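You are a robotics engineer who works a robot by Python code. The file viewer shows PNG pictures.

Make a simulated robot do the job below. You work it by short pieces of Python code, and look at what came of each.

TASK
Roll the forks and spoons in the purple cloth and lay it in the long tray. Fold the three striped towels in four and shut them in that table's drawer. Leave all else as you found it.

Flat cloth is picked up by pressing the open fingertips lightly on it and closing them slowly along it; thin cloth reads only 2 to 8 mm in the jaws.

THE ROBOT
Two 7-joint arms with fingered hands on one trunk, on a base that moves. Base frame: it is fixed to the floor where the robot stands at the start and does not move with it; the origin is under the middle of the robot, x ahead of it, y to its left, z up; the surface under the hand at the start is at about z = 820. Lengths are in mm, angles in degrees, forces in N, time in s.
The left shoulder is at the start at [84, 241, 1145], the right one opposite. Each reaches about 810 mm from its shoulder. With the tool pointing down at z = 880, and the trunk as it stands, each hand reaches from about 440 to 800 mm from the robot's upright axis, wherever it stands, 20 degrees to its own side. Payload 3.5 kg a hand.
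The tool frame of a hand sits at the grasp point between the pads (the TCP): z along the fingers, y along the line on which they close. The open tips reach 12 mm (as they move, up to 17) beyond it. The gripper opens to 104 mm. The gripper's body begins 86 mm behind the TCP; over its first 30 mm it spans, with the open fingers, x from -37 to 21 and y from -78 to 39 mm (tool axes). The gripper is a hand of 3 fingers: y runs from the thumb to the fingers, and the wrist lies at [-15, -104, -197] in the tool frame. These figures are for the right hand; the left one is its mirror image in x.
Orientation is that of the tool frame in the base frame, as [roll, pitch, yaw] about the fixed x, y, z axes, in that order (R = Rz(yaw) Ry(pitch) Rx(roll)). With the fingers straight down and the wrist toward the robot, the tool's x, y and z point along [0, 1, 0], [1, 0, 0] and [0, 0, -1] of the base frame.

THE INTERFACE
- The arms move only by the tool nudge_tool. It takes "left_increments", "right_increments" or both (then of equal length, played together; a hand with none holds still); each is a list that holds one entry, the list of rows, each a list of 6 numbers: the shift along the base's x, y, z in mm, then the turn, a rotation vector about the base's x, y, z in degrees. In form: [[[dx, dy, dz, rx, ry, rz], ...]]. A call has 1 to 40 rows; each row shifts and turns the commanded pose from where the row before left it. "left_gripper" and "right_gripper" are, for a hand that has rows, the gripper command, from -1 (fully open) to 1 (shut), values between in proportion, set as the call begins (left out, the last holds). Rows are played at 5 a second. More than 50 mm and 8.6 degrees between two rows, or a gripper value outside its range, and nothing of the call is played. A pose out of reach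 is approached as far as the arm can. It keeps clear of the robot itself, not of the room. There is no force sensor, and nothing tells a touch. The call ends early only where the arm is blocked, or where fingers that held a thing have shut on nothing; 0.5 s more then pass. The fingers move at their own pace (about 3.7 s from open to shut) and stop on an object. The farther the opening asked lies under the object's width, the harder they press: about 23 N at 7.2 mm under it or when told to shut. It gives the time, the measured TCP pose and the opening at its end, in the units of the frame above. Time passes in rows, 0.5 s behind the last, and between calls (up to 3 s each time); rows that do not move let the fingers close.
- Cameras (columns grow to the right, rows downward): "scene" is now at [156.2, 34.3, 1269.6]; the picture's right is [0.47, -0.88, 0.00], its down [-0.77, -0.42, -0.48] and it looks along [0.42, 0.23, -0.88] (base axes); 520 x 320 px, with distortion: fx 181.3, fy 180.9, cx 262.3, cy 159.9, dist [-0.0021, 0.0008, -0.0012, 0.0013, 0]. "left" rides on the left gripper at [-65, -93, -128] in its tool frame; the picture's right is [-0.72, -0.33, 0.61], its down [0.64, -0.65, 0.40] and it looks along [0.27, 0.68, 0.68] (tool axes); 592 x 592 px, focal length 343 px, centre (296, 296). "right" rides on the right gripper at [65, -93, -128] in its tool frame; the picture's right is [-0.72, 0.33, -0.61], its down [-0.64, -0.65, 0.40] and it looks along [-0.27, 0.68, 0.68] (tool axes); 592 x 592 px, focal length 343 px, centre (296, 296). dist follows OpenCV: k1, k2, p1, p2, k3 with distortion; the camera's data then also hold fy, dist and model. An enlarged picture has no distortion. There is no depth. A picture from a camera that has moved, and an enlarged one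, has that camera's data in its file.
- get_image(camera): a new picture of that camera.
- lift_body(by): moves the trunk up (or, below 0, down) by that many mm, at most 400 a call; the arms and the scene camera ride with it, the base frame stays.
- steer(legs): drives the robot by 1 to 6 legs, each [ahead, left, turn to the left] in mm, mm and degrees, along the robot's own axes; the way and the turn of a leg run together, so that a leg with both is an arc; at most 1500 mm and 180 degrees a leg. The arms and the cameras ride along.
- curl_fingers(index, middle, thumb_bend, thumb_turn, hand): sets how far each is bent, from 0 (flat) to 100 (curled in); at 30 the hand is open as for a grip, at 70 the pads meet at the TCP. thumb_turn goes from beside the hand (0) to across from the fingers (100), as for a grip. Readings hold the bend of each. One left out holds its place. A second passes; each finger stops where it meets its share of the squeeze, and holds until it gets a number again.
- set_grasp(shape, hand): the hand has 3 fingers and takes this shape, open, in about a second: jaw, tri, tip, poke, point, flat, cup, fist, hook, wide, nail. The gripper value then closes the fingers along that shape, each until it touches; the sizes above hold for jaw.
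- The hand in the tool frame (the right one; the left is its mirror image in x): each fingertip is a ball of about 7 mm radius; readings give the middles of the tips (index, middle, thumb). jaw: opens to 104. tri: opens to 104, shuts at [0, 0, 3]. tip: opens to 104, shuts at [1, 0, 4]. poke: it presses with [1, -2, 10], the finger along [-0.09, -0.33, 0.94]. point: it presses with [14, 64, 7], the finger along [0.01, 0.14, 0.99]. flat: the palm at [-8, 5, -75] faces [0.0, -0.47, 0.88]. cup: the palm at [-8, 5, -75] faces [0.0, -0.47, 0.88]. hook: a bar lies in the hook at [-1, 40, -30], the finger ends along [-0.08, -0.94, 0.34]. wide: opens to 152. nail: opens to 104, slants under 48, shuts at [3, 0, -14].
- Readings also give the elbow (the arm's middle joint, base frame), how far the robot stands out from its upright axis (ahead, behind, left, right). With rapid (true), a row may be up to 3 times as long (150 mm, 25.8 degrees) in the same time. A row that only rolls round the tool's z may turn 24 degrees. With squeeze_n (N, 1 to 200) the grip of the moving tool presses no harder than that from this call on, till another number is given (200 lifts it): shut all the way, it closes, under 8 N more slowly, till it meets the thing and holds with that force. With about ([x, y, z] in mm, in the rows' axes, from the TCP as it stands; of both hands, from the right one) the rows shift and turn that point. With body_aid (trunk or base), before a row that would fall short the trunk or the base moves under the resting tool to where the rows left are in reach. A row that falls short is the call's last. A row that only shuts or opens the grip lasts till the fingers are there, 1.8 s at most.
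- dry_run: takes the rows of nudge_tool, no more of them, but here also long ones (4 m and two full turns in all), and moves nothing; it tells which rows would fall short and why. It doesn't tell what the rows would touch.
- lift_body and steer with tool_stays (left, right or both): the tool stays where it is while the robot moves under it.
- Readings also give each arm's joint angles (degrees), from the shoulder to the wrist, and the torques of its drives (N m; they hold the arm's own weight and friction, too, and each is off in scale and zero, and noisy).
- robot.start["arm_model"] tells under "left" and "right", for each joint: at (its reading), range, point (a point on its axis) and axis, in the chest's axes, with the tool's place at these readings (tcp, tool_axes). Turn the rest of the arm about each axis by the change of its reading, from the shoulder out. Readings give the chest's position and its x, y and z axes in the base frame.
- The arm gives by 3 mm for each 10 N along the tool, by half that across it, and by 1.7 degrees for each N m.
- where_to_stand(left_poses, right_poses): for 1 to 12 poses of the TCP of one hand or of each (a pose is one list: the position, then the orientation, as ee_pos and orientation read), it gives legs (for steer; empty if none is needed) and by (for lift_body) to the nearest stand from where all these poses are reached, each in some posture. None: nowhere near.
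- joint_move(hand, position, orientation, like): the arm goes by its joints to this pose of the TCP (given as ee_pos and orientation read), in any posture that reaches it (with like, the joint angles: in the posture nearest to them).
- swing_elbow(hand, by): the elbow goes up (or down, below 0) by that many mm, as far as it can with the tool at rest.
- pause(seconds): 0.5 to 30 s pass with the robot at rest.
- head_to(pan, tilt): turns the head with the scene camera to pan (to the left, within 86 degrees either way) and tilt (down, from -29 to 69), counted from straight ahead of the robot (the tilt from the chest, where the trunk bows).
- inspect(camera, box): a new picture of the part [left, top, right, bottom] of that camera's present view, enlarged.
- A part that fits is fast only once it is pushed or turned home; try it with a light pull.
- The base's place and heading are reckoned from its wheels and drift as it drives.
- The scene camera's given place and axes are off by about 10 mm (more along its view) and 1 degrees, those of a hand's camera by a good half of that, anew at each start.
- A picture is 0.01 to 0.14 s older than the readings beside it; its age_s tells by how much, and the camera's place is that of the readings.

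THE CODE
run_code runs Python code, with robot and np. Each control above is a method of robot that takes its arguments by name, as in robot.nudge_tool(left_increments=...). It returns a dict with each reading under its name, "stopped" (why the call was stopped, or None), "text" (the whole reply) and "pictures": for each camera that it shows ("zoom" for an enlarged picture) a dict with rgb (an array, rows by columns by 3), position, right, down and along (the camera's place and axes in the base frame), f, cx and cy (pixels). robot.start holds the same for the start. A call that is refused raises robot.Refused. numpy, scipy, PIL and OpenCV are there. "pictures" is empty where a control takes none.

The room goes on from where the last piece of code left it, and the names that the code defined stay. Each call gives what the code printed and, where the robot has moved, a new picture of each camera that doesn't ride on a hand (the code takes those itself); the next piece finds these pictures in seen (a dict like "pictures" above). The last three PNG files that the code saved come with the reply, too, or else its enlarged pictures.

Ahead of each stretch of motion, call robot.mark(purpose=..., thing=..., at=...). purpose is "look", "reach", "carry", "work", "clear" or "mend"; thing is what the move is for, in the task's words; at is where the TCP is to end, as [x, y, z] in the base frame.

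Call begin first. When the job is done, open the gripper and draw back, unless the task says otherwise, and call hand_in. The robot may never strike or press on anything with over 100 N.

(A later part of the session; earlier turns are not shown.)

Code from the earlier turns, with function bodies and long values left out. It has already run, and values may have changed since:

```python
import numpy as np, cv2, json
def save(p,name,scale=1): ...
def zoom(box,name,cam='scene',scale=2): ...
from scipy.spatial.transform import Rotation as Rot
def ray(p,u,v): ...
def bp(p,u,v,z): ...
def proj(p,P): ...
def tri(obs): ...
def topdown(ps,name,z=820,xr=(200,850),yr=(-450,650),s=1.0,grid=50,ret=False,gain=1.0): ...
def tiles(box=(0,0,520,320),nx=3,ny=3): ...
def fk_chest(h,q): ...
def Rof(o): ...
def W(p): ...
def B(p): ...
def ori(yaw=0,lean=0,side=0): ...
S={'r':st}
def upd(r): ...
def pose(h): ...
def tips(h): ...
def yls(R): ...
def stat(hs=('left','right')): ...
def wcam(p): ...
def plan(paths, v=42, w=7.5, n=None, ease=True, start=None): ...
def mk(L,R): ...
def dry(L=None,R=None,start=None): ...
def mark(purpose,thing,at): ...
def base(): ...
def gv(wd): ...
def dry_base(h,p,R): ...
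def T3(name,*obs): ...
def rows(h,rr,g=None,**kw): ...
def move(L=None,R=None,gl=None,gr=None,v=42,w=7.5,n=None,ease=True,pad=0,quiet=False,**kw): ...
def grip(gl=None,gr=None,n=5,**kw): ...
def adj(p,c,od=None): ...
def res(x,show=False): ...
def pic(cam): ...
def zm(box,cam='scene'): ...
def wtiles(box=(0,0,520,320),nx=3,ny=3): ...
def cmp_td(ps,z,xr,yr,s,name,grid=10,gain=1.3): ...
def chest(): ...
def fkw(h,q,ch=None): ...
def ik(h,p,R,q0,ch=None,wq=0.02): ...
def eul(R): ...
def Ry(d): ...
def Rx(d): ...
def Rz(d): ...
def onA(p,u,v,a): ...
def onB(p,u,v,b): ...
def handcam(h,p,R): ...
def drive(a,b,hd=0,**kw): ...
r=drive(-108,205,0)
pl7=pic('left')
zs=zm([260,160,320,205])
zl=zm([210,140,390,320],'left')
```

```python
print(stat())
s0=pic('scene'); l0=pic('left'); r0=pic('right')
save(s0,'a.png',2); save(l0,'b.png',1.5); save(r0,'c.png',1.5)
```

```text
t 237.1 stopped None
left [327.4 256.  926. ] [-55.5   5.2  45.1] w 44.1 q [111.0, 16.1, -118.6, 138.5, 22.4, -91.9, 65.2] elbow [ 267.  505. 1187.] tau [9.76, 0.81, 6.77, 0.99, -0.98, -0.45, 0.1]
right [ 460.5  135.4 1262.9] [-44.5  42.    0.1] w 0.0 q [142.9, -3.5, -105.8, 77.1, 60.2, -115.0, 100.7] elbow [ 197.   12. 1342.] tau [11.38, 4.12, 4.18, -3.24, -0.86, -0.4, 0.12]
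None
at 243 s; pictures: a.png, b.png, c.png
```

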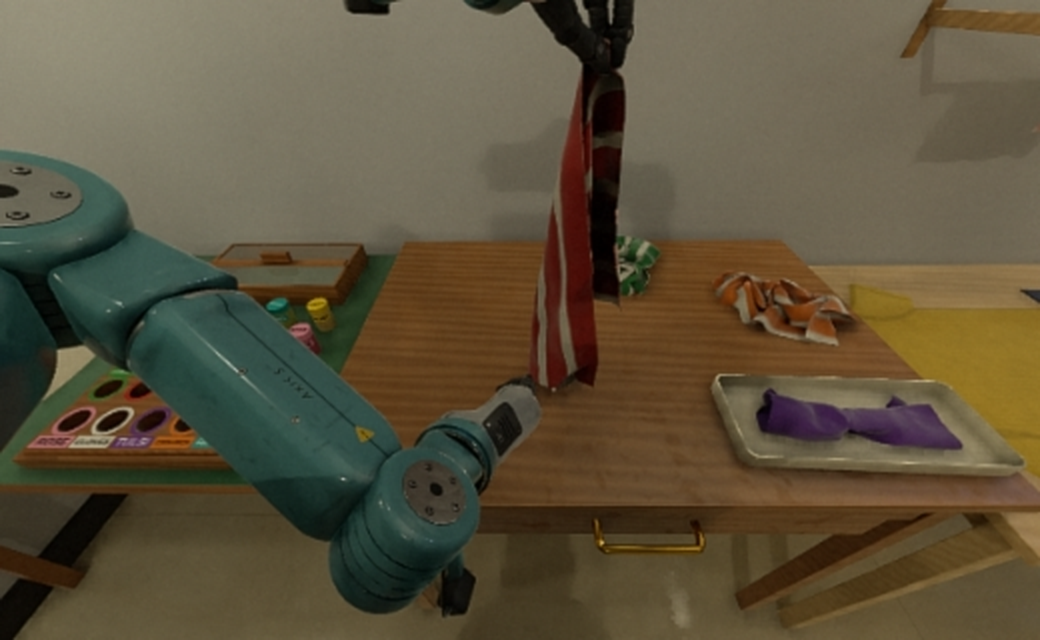

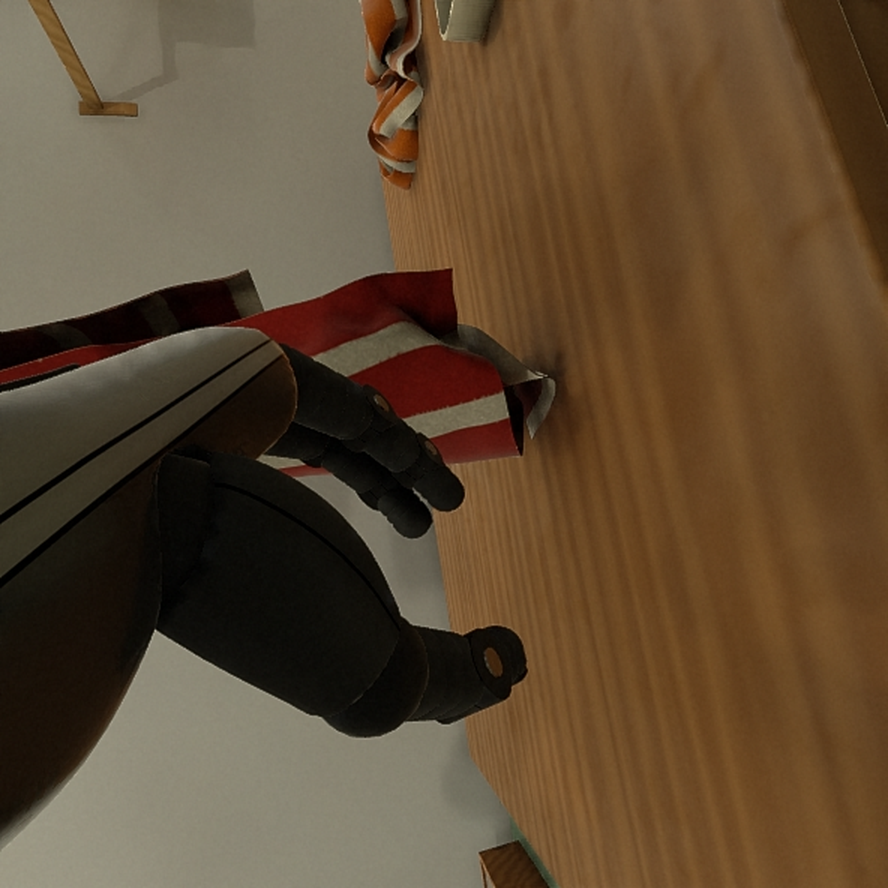

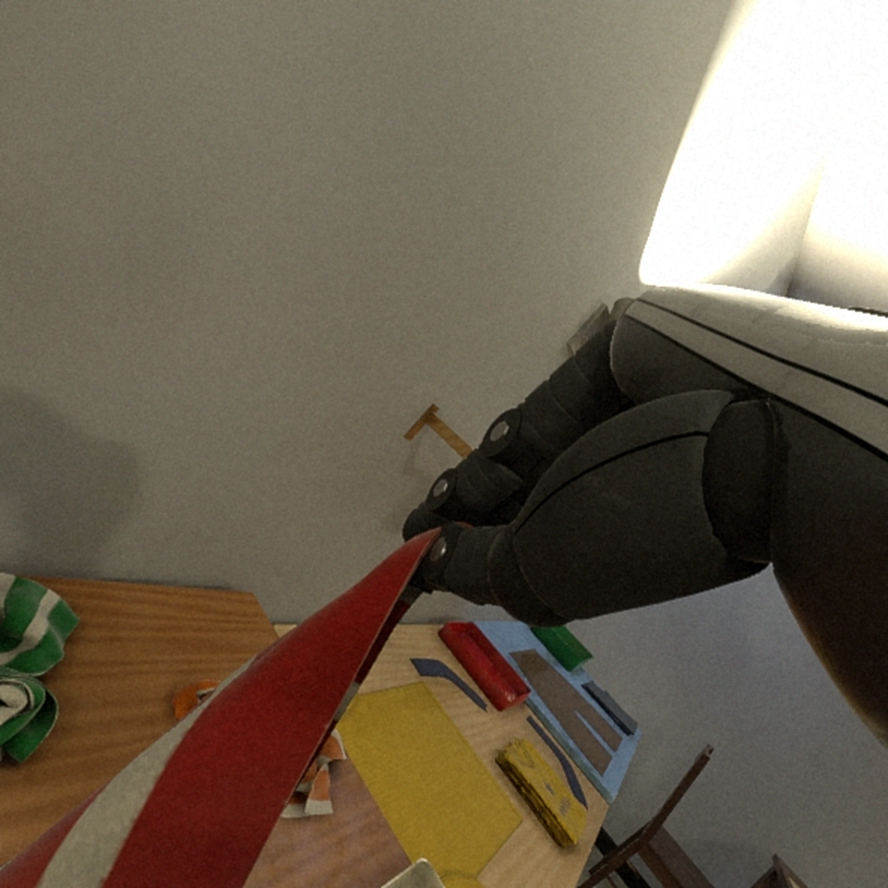

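```python
zs=zm([245,130,335,220]); zl=zm([200,150,400,350],'left')
print(zs['rgb'].shape,zl['rgb'].shape)
save(zs,'a.png',2); save(zl,'b.png',1.5)
```

```text
(321, 520, 3) (592, 592, 3)
at 243 s; pictures: a.png, b.png
```

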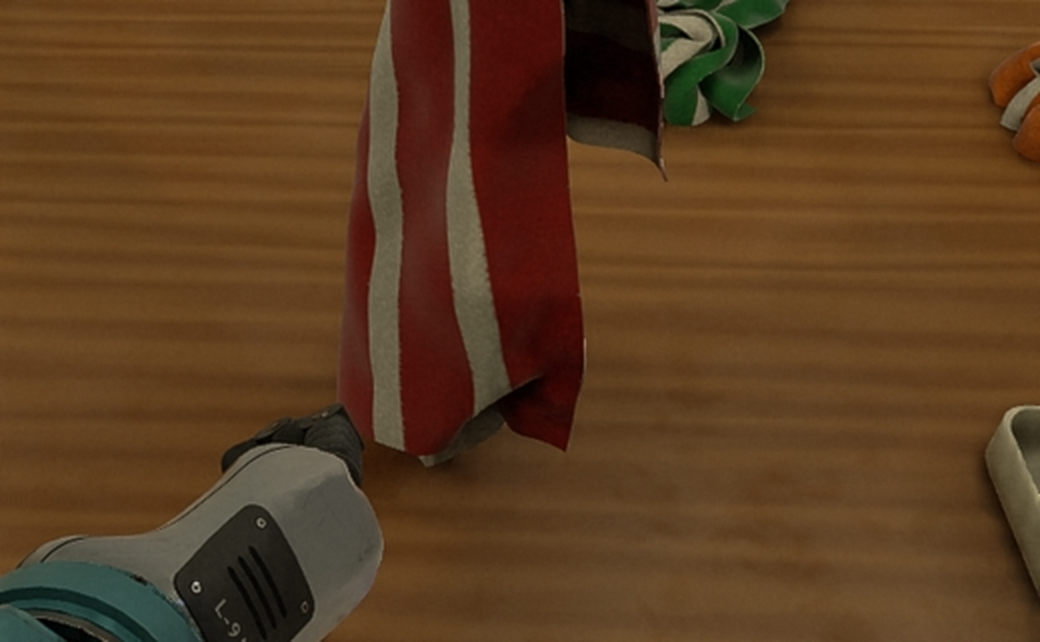

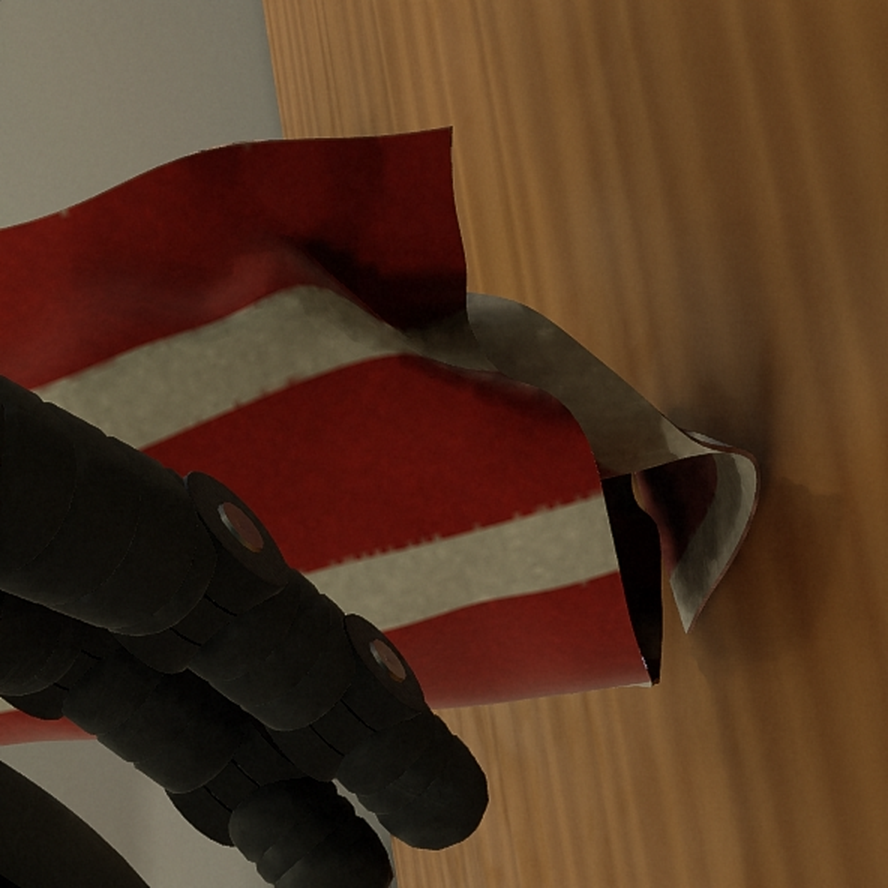

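```python
tip=T3('tip',(zs,567,451,2),(zl,452,127,1.5))
cr=T3('cross',(zs,507,425,2),(zl,467,310,1.5))
up=T3('up',(zs,585,350,2),(zl,235,145,1.5))
up2=T3('up2',(zs,579,293,2),(zl,65,212,1.5))
cs=T3('crease',(zs,543,376,2),(zl,290,262,1.5))
w1=T3('white1',(zs,474,416,2),(zl,410,355,1.5))
w2=T3('white2',(zs,404,451,2),(zl,602,492,1.5))
w3=T3('white3',(zs,374,442,2),(zl,618,573,1.5))
t2=T3('tail',(zs,428,466,2),(zl,690,632,1.5))
print(zl['position'],zs['position'])
```

```text
tip [390.  114.2 891.3] [0.5, 0.5]
cross [406.8 137.7 888.5] [2.7, 2.7]
up [409.9 106.6 926.5] [1.8, 1.8]
up2 [413.1 114.1 956.7] [0.3, 0.3]
crease [406.7 126.5 918.8] [2.8, 2.8]
white1 [398.7 151.2 902.9] [0.8, 0.8]
white2 [405.6 176.7 871.4] [0.2, 0.2]
white3 [412.8 189.2 868.4] [0.6, 0.6]
tail [418.2 182.4 851.6] [18.0, 18.0]
[166.13931555 255.22508024 962.6233167 ] [  76.52725088  209.08975155 1303.15917909]
at 243 s; pictures: none, as the robot has not moved
```

```python
qL=np.array(S['r']['left_joints']) if 'left_joints' in S['r'] else None
print([k for k in S['r'].keys()])
qL=[111.0, 16.1, -118.6, 138.5, 22.4, -91.9, 65.2]
def chain(h,q,poses):
    for p,R in poses:
        q,e=ik(h,np.array(p,float),R,q); P,Q,pts,ax=fkw(h,q)
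        print(np.round(p),np.round(yls(R)),'q',np.round(q),'err',round(e,1),'elbow',np.round(pts[3]),'wr',np.round(pts[5]))
    return q
q=chain('left',qL,[((405,122,906),ori(-50,5,55)),((405,122,906),ori(-55,0,65))])
print()
q2=chain('left',q,[((380,200,960),ori(-70,0,50)),((330,300,1030),ori(-90,-10,45)),((280,390,1090),ori(-110,-15,40)),((280,390,1090),ori(-135,-25,30)),((280,390,1090),ori(-160,-35,15)),((280,390,1090),ori(-180,-40,0)),((430,390,970),ori(-180,-40,0)),((300,390,845),ori(-180,-40,0))])
print()
q2=chain('left',q,[((380,200,960),ori(-70,0,50)),((330,300,1030),ori(-90,-10,45)),((280,390,1090),ori(-120,-20,35)),((430,390,970),ori(-120,-20,35)),((300,390,845),ori(-120,-20,35))])
```

```text
['stopped', 'text', 'time', 'left_ee_pos', 'left_orientation', 'left_gripper_width', 'left_shape', 'left_bend', 'left_fingertips', 'left_joint angles', 'left_joint torques', 'left_elbow', 'right_ee_pos', 'right_orientation', 'right_gripper_width', 'right_shape', 'right_bend', 'right_fingertips', 'right_joint angles', 'right_joint torques', 'right_elbow', 'trunk travel left (down, up)', 'robot x, y, heading', 'stands out', 'chest position', 'chest axes', 'head pan, tilt', 'pictures']
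[405 122 906] [-50.   5.  55.] q [ 103.  -12. -116.   96.   27.  -90.   56.] err 0.0 elbow [ 261.  358. 1147.] wr [ 214.  112. 1022.]
[405 122 906] [-55.  -0.  65.] q [ 105.  -16. -121.   95.   26.  -91.   51.] err 0.0 elbow [ 255.  340. 1152.] wr [ 204.  109. 1003.]

[380 200 960] [-70.  -0.  50.] q [ 117.   14. -115.  126.   28.  -72.   47.] err 0.0 elbow [ 261.  497. 1221.] wr [ 211.  250. 1098.]
[ 330  300 1030] [-90. -10.  45.] q [ 139.   45. -118.  142.   58.  -45.    7.] err 0.0 elbow [ 161.  640. 1281.] wr [ 201.  377. 1196.]
[ 280  390 1090] [-110.  -15.   40.] q [ 142.   73. -103.  139.  113.  -57.  -60.] err 0.0 elbow [  62.  727. 1217.] wr [ 192.  485. 1272.]
[ 280  390 1090] [-135.  -25.   30.] q [ 139.   63. -100.  129.  125.  -71.  -85.] err 0.0 elbow [ 100.  704. 1242.] wr [ 233.  464. 1296.]
[ 280  390 1090] [-160.  -35.   15.] q [ 140.   53. -100.  125.  125.  -82.  -97.] err 0.0 elbow [ 132.  670. 1273.] wr [ 243.  415. 1309.]
[ 280  390 1090] [-180.  -40.    0.] q [ 142.   45. -101.  126.  121.  -89. -103.] err 0.0 elbow [ 149.  642. 1294.] wr [ 233.  375. 1308.]
[430 390 970] [-180.  -40.    0.] q [ 122.   35. -112.   99.  104.  -77. -120.] err 0.0 elbow [ 219.  597. 1234.] wr [ 383.  375. 1188.]
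[300 390 845] [-180.  -40.    0.] q [ 110.   42. -119.  129.   78.  -68.  -92.] err 0.0 elbow [ 212.  630. 1171.] wr [ 253.  375. 1063.]

[380 200 960] [-70.  -0.  50.] q [ 117.   14. -115.  126.   28.  -72.   47.] err 0.0 elbow [ 261.  497. 1221.] wr [ 211.  250. 1098.]
[ 330  300 1030] [-90. -10.  45.] q [ 139.   45. -118.  142.   58.  -45.    7.] err 0.0 elbow [ 161.  640. 1281.] wr [ 201.  377. 1196.]
[ 280  390 1090] [-120.  -20.   35.] q [139.  68. -99. 134. 119. -64. -70.] err 0.0 elbow [  83.  716. 1228.] wr [ 213.  475. 1286.]
[430 390 970] [-120.  -20.   35.] q [ 116.   54. -107.  107.  109.  -50.  -91.] err 0.0 elbow [ 167.  673. 1193.] wr [ 363.  475. 1166.]
[300 390 845] [-120.  -20.   35.] q [  99.   67. -113.  133.   70.  -38.  -66.] err 0.0 elbow [ 116.  713. 1130.] wr [ 233.  475. 1041.]
at 243 s; pictures: none, as the robot has not moved
```

```python
ec=(cr-tip)/np.linalg.norm(cr-tip); eu=(up-tip)/np.linalg.norm(up-tip)
P=tip+13*ec+18*eu; Rp=ori(-50,-8,58)
T=P-Rp@np.array([0,0,3.5]); print(P,T,Rp.round(2))
z=Rp[:,2]
path=[((333,180,935),ori(-53,0,50)),((350,103,943),Rp),(T-38*z,Rp),(T,Rp)]
t=dry(L=path)
if 'every row' in t:
    mark('reach','red striped towel, second corner',T)
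    move(L=path,v=36)
    l1=pic('left'); zs=zm([255,140,345,230]); zl=zm([200,250,400,450],'left')
    save(zs,'a.png',2); save(zl,'b.png',1.5); save(l1,'c.png',1.2)
```

```text
[406.2452773  121.38859593 905.43765291] [404.13744914 119.28295752 907.27432035] [[ 0.48  0.64  0.6 ]
 [ 0.25 -0.76  0.6 ]
 [ 0.84 -0.14 -0.52]]
every row is in reach
left fingertips at the last pose, as now bent (base frame): [[390.0, 189.0, 896.0], [398.0, 195.0, 910.0], [346.0, 226.0, 909.0]]
t 245.3 stopped None
left [404.  119.  906.2] [-50.2  -7.9  57.9] w 44.1 q [85.1, -10.9, -96.9, 88.5, 16.6, -98.5, 23.8] elbow [ 251.  361. 1065.] tau [11.33, -2.44, 8.41, 2.4, -1.05, -0.32, 0.04]
at 245 s; pictures: scene, a.png, b.png, c.png
```

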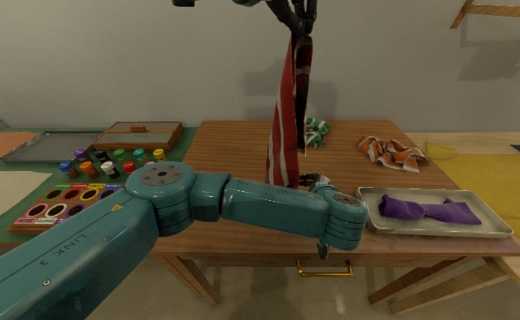

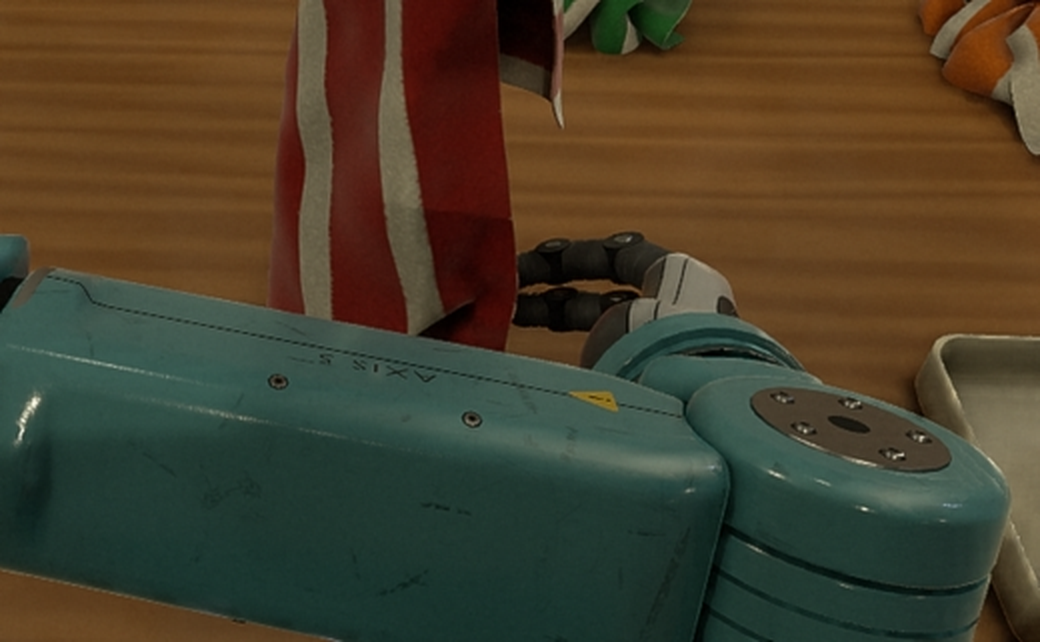

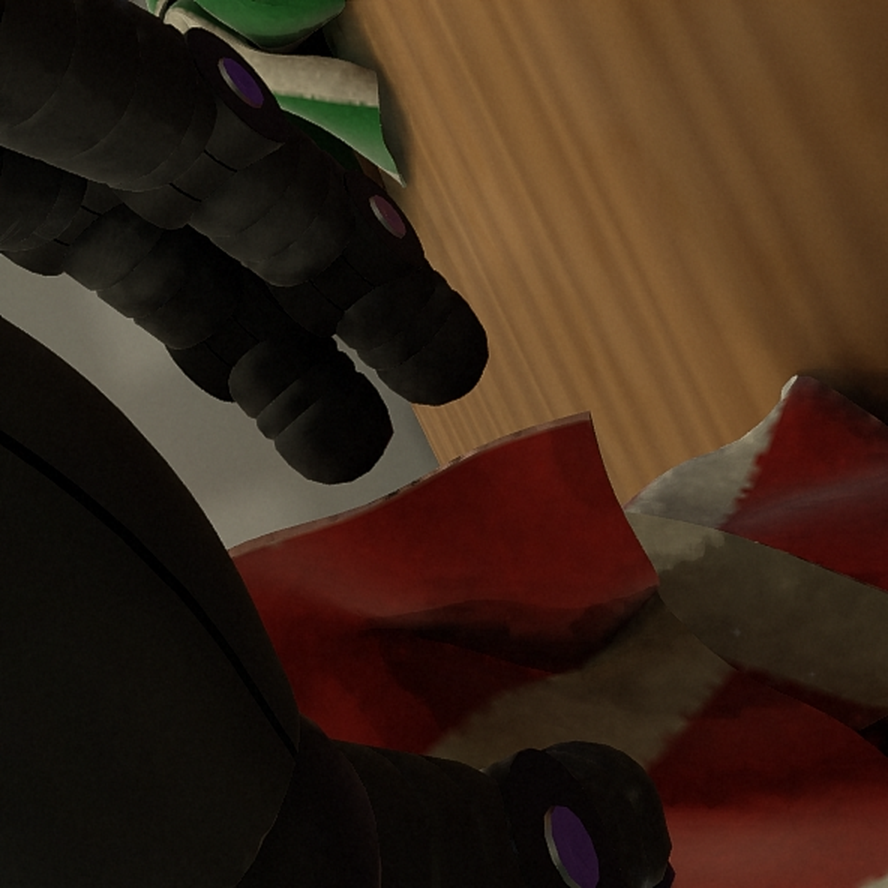

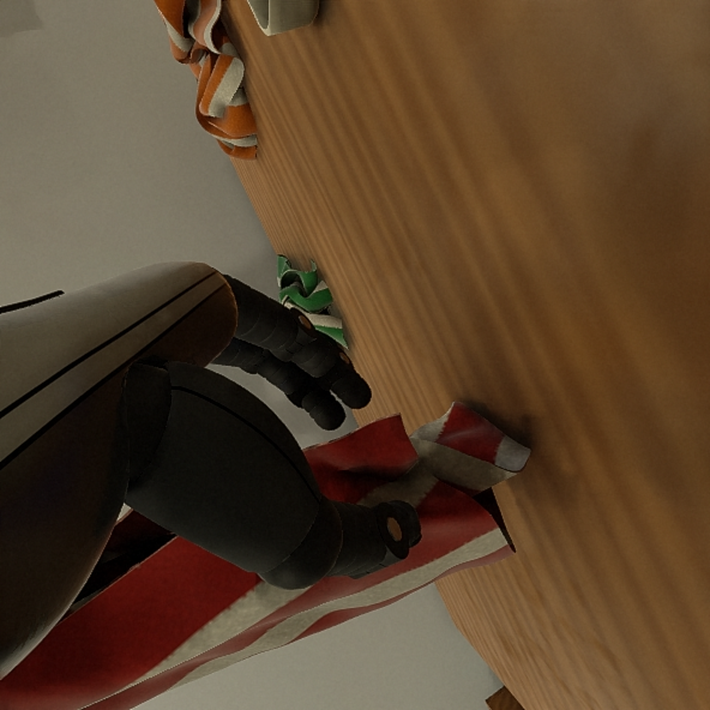

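```python
print('tip proj',np.array(proj(zl,tip))*1.5,'P',np.array(proj(zl,P))*1.5)
mark('reach','red striped towel, second corner',T)
grip(gl=1,n=3,squeeze_n=23); print(S['r']['left_fingertips'],S['r']['left_gripper_width'])
zl=zm([200,250,400,450],'left'); save(zl,'b.png',1.5)
```

```text
tip proj [613.34493084 435.25630684] P [486.14880796 554.80971362]
[[-7.1, 1.3, 3.8], [10.3, -0.6, 3.6], [1.5, -9.1, 3.4]] 0.0
at 248 s; pictures: scene, b.png
```

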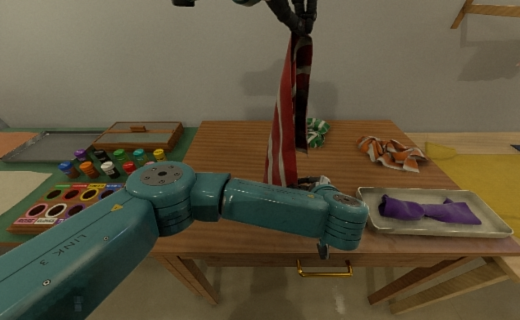

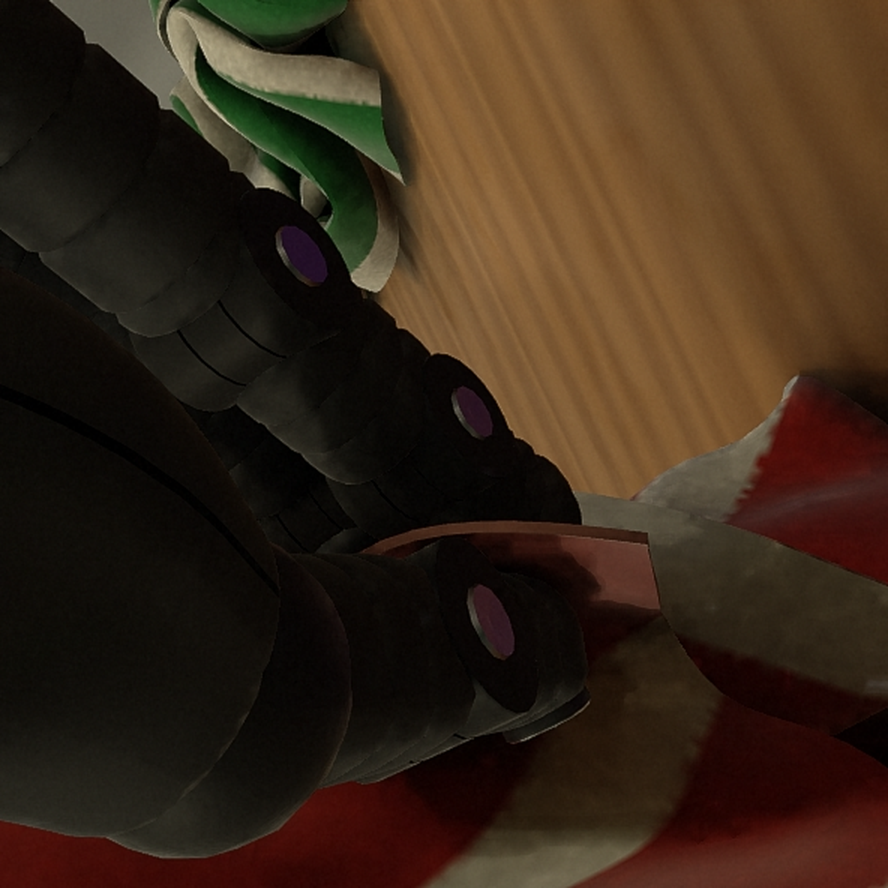

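```python
from scipy.spatial.transform import Slerp
def sl(R0,R1,f): return Slerp([0,1],Rot.from_matrix([R0,R1]))([f]).as_matrix()[0]
RL0=pose('left')[1]; RR0=pose('right')[1]
RL1=ori(-178,-35,0); RR1=ori(5,18,0)
pR=[(432,112,1255),(402,72,1222),(378,42,1182),(365,28,1150)]
pL=[(358,185,925),(340,288,975),(348,362,1065),(365,382,1150)]
fs=[.18,.48,.78,1]
Lp=[(p,sl(RL0,RL1,f)) for p,f in zip(pL,fs)]; Rq=[(p,sl(RR0,RR1,f)) for p,f in zip(pR,fs)]
for (a,A),(b,Bm) in zip(Lp,Rq):
    d=np.array(b)-np.array(a); print(round(np.linalg.norm(d)), np.round(d/np.linalg.norm(d),2), np.round(A[:,0],2))
chain('left',S['r']['left_joint angles'],Lp); chain('right',S['r']['right_joint angles'],Rq)
t=dry(L=Lp,R=Rq)
if 'every row' in t:
    mark('work','red striped towel, spread between the hands',pL[-1])
    move(L=Lp,R=Rq,v=30,w=7)
    print(S['r']['left_fingertips'],S['r']['right_fingertips'])
    save(pic('scene'),'a.png',2); save(pic('left'),'b.png',1.2); save(pic('right'),'c.png',1.2)
```

```text
346 [ 0.21 -0.21  0.95] [ 0.63 -0.04  0.78]
334 [ 0.19 -0.65  0.74] [ 0.64 -0.55  0.54]
342 [ 0.09 -0.94  0.34] [ 0.36 -0.9   0.22]
354 [ 0. -1.  0.] [ 0.03 -1.    0.  ]
[358 185 925] [-68. -20.  56.] q [ 91.   6. -96. 116.  28. -98.  12.] err 0.0 elbow [ 270.  447. 1090.] wr [ 194.  178. 1077.]
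[340 288 975] [-102.  -36.   42.] q [ 99.  33. -84. 133.  60. -85. -28.] err 0.0 elbow [ 242.  585. 1139.] wr [ 220.  307. 1163.]
[ 348  362 1065] [-147.  -41.   17.] q [105.  41. -68. 118.  98. -99. -79.] err 0.0 elbow [ 216.  623. 1176.] wr [ 284.  372. 1279.]
[ 365  382 1150] [-178.  -35.    0.] q [ 121.   33.  -75.   94.  113. -115. -109.] err 0.0 elbow [ 220.  587. 1247.] wr [ 338.  366. 1371.]
[ 432  112 1255] [-34.  38.  -2.] q [ 145.    8. -101.   95.   63. -113.  101.] err 0.0 elbow [ 189.  -51. 1354.] wr [ 259.  220. 1347.]
[ 402   72 1222] [-19.  30.  -3.] q [ 144.   27.  -96.  116.   66. -104.   97.] err 0.0 elbow [ 176. -146. 1338.] wr [ 221.  130. 1340.]
[ 378   42 1182] [-5. 23. -2.] q [141.  44. -94. 128.  68. -91.  87.] err 0.0 elbow [ 151. -225. 1297.] wr [ 204.   49. 1323.]
[ 365   28 1150] [ 5. 18.  0.] q [137.  55. -93. 132.  71. -80.  76.] err 0.0 elbow [ 128. -266. 1261.] wr [ 2.070e+02 -1.000e+00  1.305e+03]
every row is in reach
left fingertips at the last pose, as now bent (base frame): [[272.0, 461.0, 1146.0], [278.0, 443.0, 1147.0], [283.0, 455.0, 1153.0]]
right fingertips at the last pose, as now bent (base frame): [[350.0, 114.0, 1147.0], [352.0, 99.0, 1147.0], [345.0, 106.0, 1145.0]]
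t 253.6 stopped None
left [ 365.7  382.  1148.6] [-1.778e+02 -3.500e+01  1.000e-01] w 0.0 q [126.9, 34.0, -83.3, 94.0, 116.7, -109.7, -111.6] elbow [ 208.  592. 1268.] tau [10.61, -1.94, 7.33, -1.48, -0.08, -0.19, -0.1]
right [ 364.8   28.  1150.4] [ 5.1 18.  -0.2] w 0.0 q [143.7, 54.7, -100.4, 132.5, 72.3, -76.1, 76.8] elbow [ 117. -265. 1277.] tau [7.8, -3.22, 5.54, -3.04, -0.71, 0.05, 0.01]
[[-5.5, 0.0, 3.2], [12.8, -1.1, 3.7], [1.3, -8.3, 2.7]] [[6.0, 1.4, 4.5], [-7.5, 0.3, 3.7], [-1.5, -6.5, 2.7]]
at 255 s; pictures: scene, a.png, b.png, c.png
```

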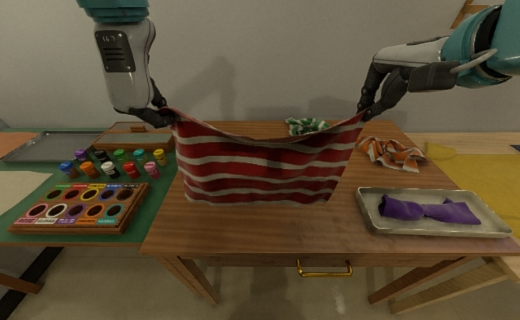

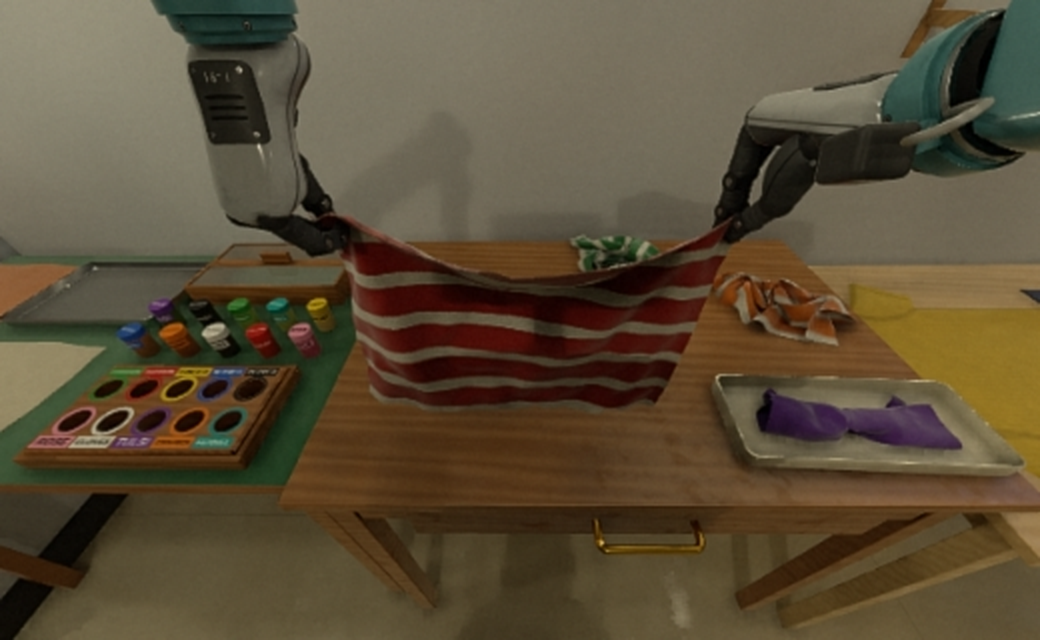

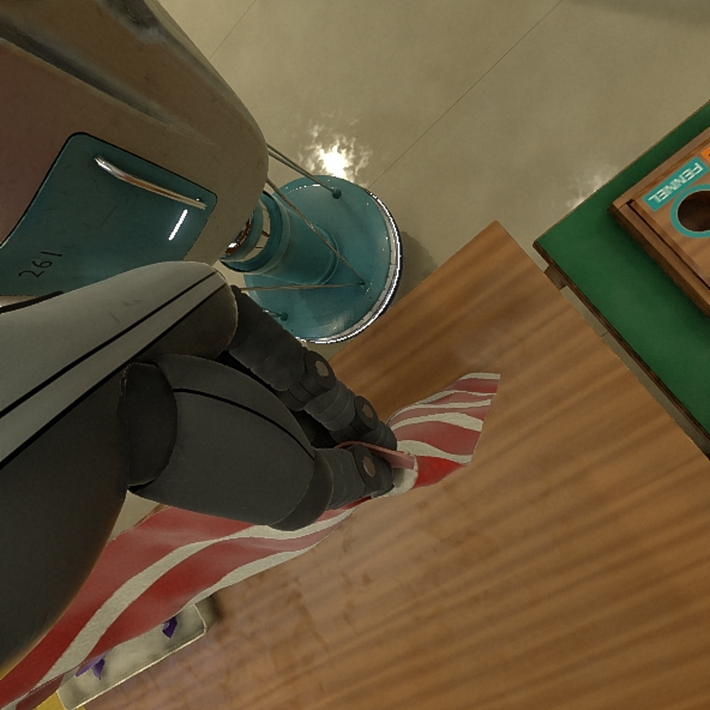

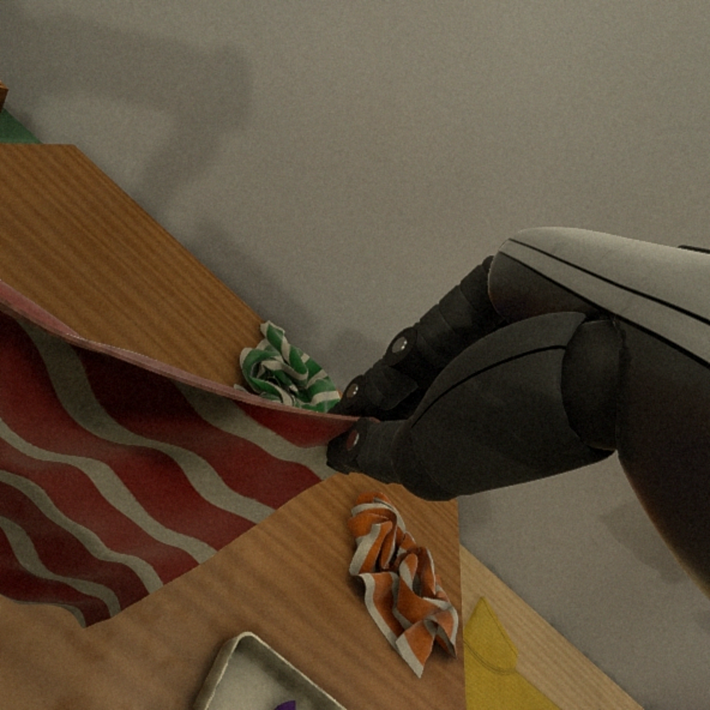

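```python
s0=pic('scene'); l0=pic('left'); r0=pic('right')
zs=zm([150,90,390,220]); save(zs,'a.png',2); save(l0,'b.png',1.5); save(r0,'c.png',1.5)
```

```text
at 255 s; pictures: a.png, b.png, c.png
```

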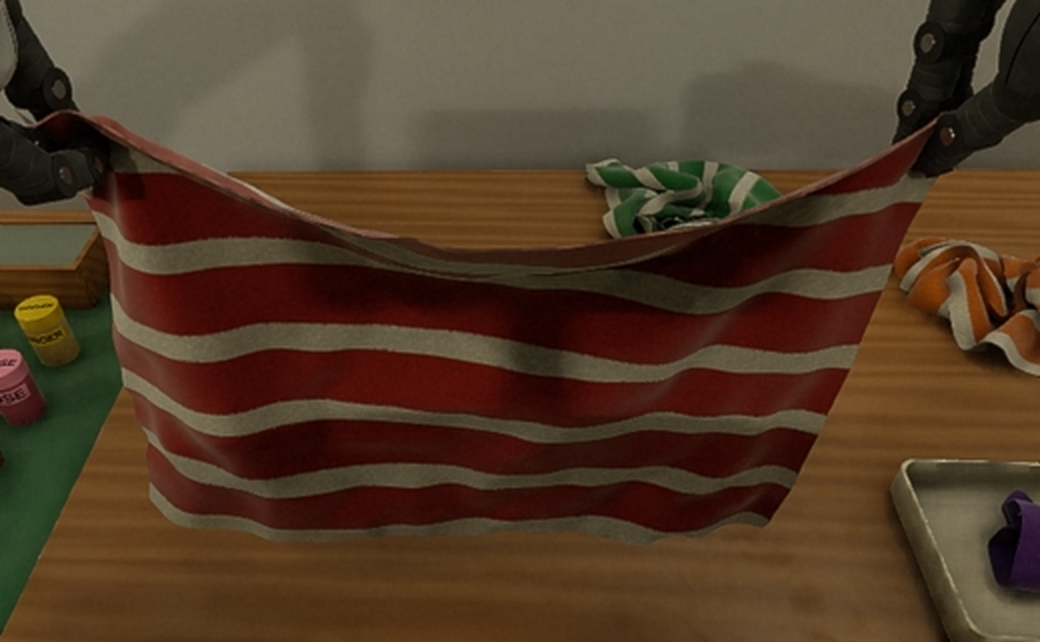

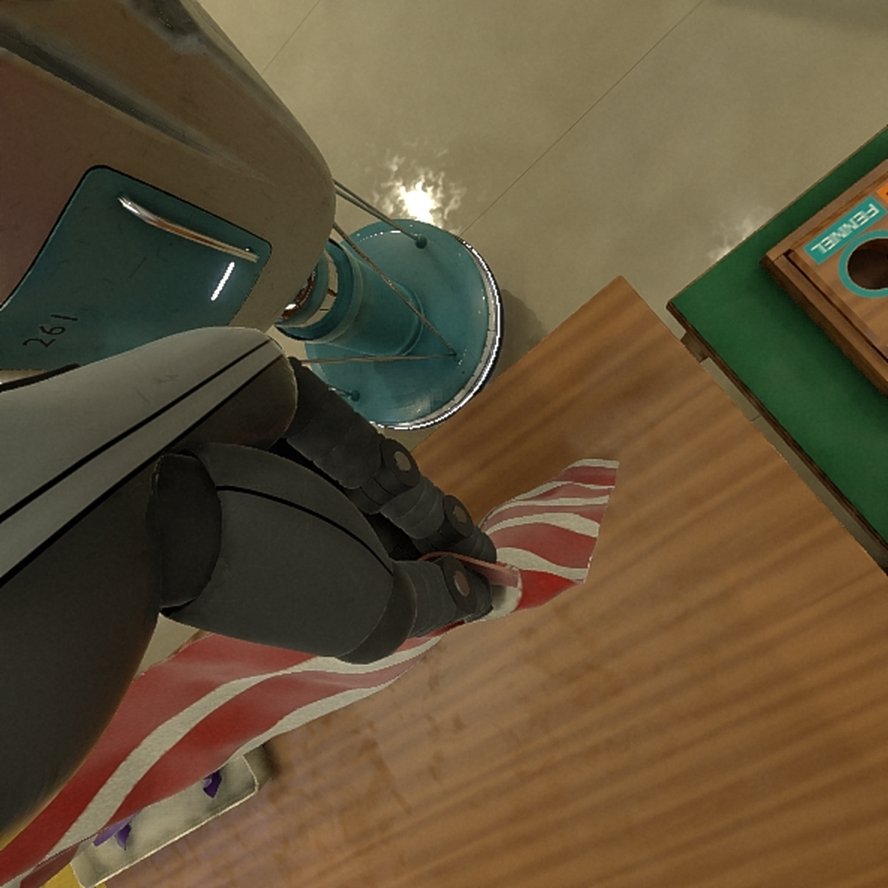

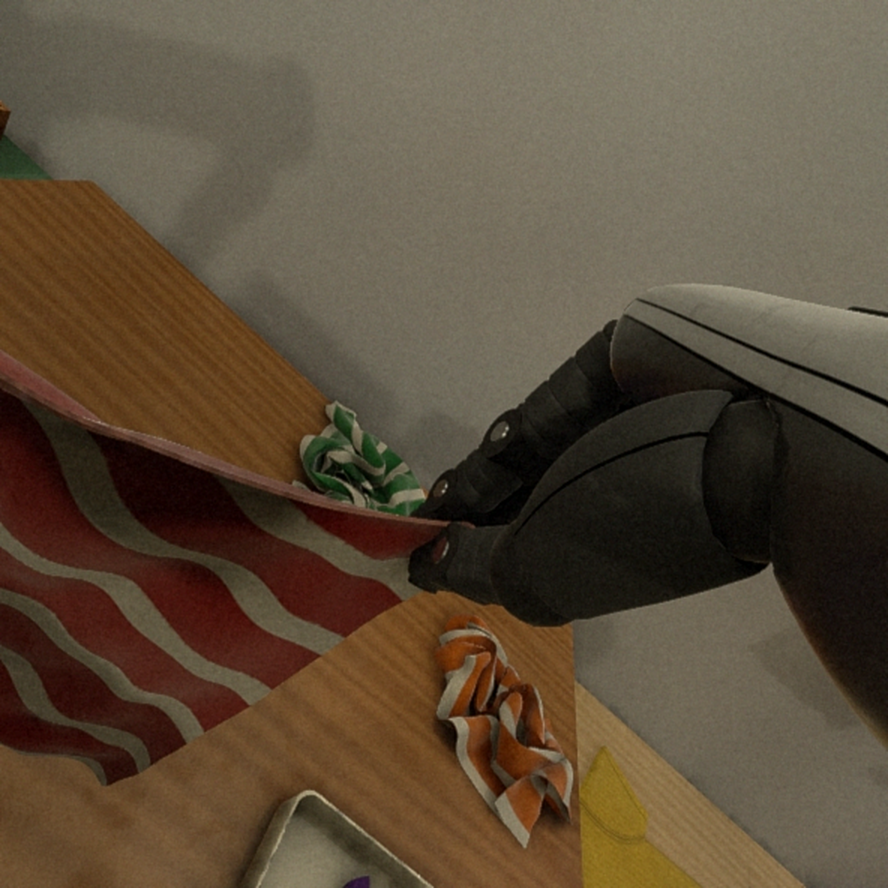

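```python
DL=T3('lowleft',(zs,150,497,2),(l0,618,461,1.5))
DR=T3('lowright',(zs,768,526,2),(r0,105,785,1.5))
for nm,o in [('r3',((zs,882,290,2),(r0,318,655,1.5))),('r4',((zs,850,368,2),(r0,250,705,1.5))),('r5',((zs,818,434,2),(r0,186,743,1.5))),('r6',((zs,790,490,2),(r0,138,773,1.5)))]:
    T3(nm,*o)
print(np.linalg.norm(DL-DR))
# top edge mid: try planes
for a in (330,340,350,360): print(a,onA(zs,520/2,276/2,a),onA(zs,520/2,250/2,a))
```

```text
lowleft [384.1 428.4 890.8] [1.0, 1.0]
lowright [367.2  31.6 879.1] [0.2, 0.2]
r3 [ 365.1   22.8 1071.8] [0.7, 0.7]
r4 [ 365.    22.3 1020.7] [0.7, 0.7]
r5 [362.3  26.5 972.7] [0.5, 0.5]
r6 [364.2  27.9 919.5] [0.6, 0.6]
397.36608299383636
330 [ 330.          195.87520792 1109.15995229] [ 330.          196.15200244 1122.04294818]
340 [ 340.          195.35319488 1101.50135607] [ 340.          195.64090529 1114.89241609]
350 [ 350.          194.83118184 1093.84275984] [ 350.          195.12980814 1107.74188401]
360 [ 360.          194.3091688  1086.18416361] [ 360.          194.61871099 1100.59135192]
at 255 s; pictures: none, as the robot has not moved
```

```python
bL,bR=392,22
wp=[(300,1146),(250,1122),(238,1088)]
RLs=[ori(-178,-35),ori(-178,-33),ori(-178,-33)]; RRs=[ori(8,2),ori(12,-10),ori(12,-12)]
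L1=[((a,bL,z),R) for (a,z),R in zip(wp,RLs)]; R1=[((a,bR,z),R) for (a,z),R in zip(wp,RRs)]
wp2=[(300,1064),(385,1012),(468,963)]
L2=[((a,bL,z),R) for (a,z),R in zip(wp2,[ori(-178,-33),ori(-178,-35),ori(-178,-38)])]
R2=[((a,bR,z),R) for (a,z),R in zip(wp2,[ori(10,-5),ori(6,5),ori(4,12)])]
t=dry(L=L1+L2,R=R1+R2)
if 'every row' in t:
    mark('work','red striped towel, first fold',L2[-1][0])
    move(L=L1,R=R1,v=20,pad=1,quiet=True)
    move(L=L2,R=R2,v=24)
    print(S['r']['left_fingertips'],S['r']['right_fingertips'])
    s0=pic('scene'); zs=zm([150,130,390,260]); save(zs,'a.png',2); l0=pic('left'); r0=pic('right'); save(l0,'b.png',1.2); save(r0,'c.png',1.2)
```

```text
every row is in reach
left fingertips at the last pose, as now bent (base frame): [[370.0, 492.0, 962.0], [376.0, 475.0, 962.0], [378.0, 486.0, 967.0]]
right fingertips at the last pose, as now bent (base frame): [[452.0, 131.0, 959.0], [455.0, 118.0, 959.0], [448.0, 123.0, 959.0]]
t 261.3 stopped None
left [469.  391.9 963. ] [-177.7  -38.     0.3] w 0.0 q [112.4, 31.5, -101.3, 85.4, 100.0, -85.3, -125.3] elbow [ 238.  580. 1197.] tau [13.38, -1.1, 8.69, -0.73, -0.02, -0.27, -0.07]
right [467.6  21.9 963.2] [ 4.1 11.8 -0.2] w 0.0 q [116.8, 47.2, -112.4, 115.9, 45.7, -59.8, 81.6] elbow [ 189. -238. 1199.] tau [11.93, -0.14, 6.79, -0.74, -0.59, -0.06, 0.06]
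[[-5.5, 0.0, 3.2], [12.8, -1.1, 3.7], [1.3, -8.3, 2.7]] [[6.0, 1.4, 4.5], [-9.7, 1.2, 4.3], [-1.5, -6.4, 2.7]]
at 261 s; pictures: scene, a.png, b.png, c.png
```

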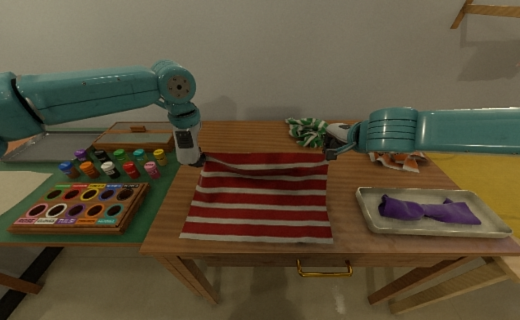

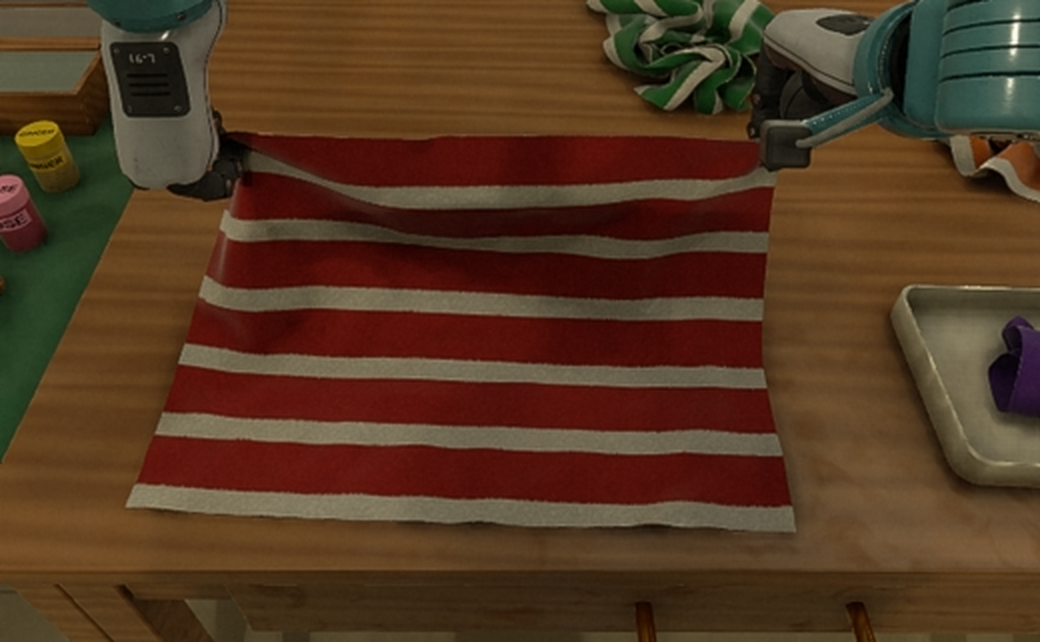

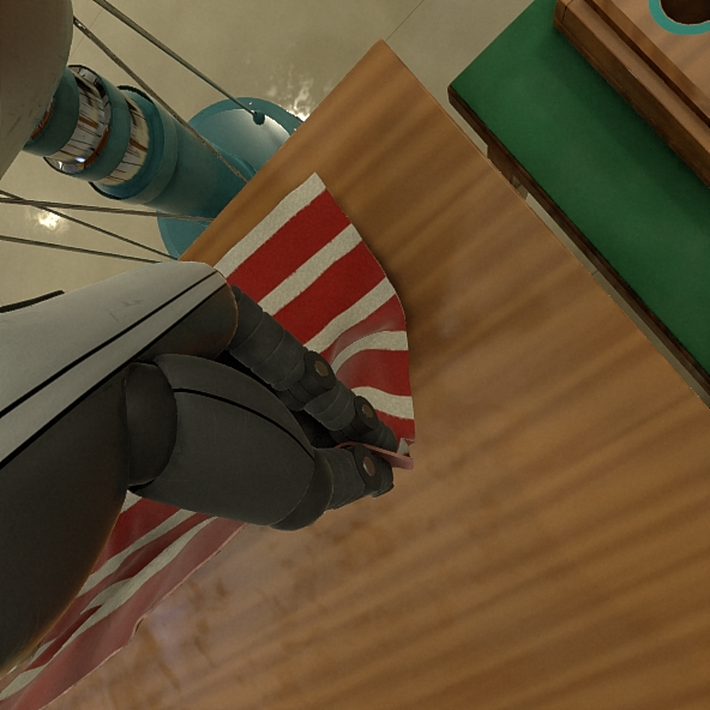

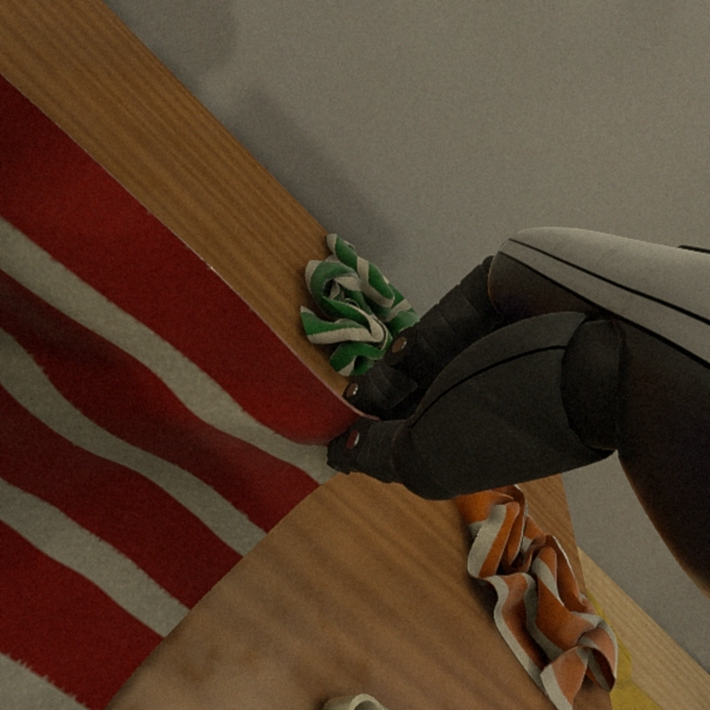

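```python
cL=bp(zs,126/2,507/2,823); cR=bp(zs,795/2,531/2,823); print(cL,cR,np.linalg.norm(cL-cR))
print(bp(l0,315/1.2,172/1.2,823), bp(l0,383/1.2,40/1.2,821))
for u,v in [(133,485),(156,435),(161,413),(178,364),(793,507),(781,457),(778,434),(766,388)]: print(np.round(bp(zs,u/2,v/2,823)))
zr=zm([230,270,370,410],'right'); save(zr,'a.png',1.2); zl=zm([250,310,390,450],'left'); save(zl,'b.png',1.2)
```

```text
[296.02919587 434.84657665 823.        ] [278.1685186   26.15376741 823.        ] 409.08289638719987
[295.38152592 434.98633202 823.        ] [262.61039966 527.76350018 821.        ]
[310. 435. 823.]
[344. 431. 823.]
[360. 433. 823.]
[399. 432. 823.]
[293.  23. 823.]
[325.  21. 823.]
[341.  19. 823.]
[376.  17. 823.]
at 261 s; pictures: a.png, b.png
```

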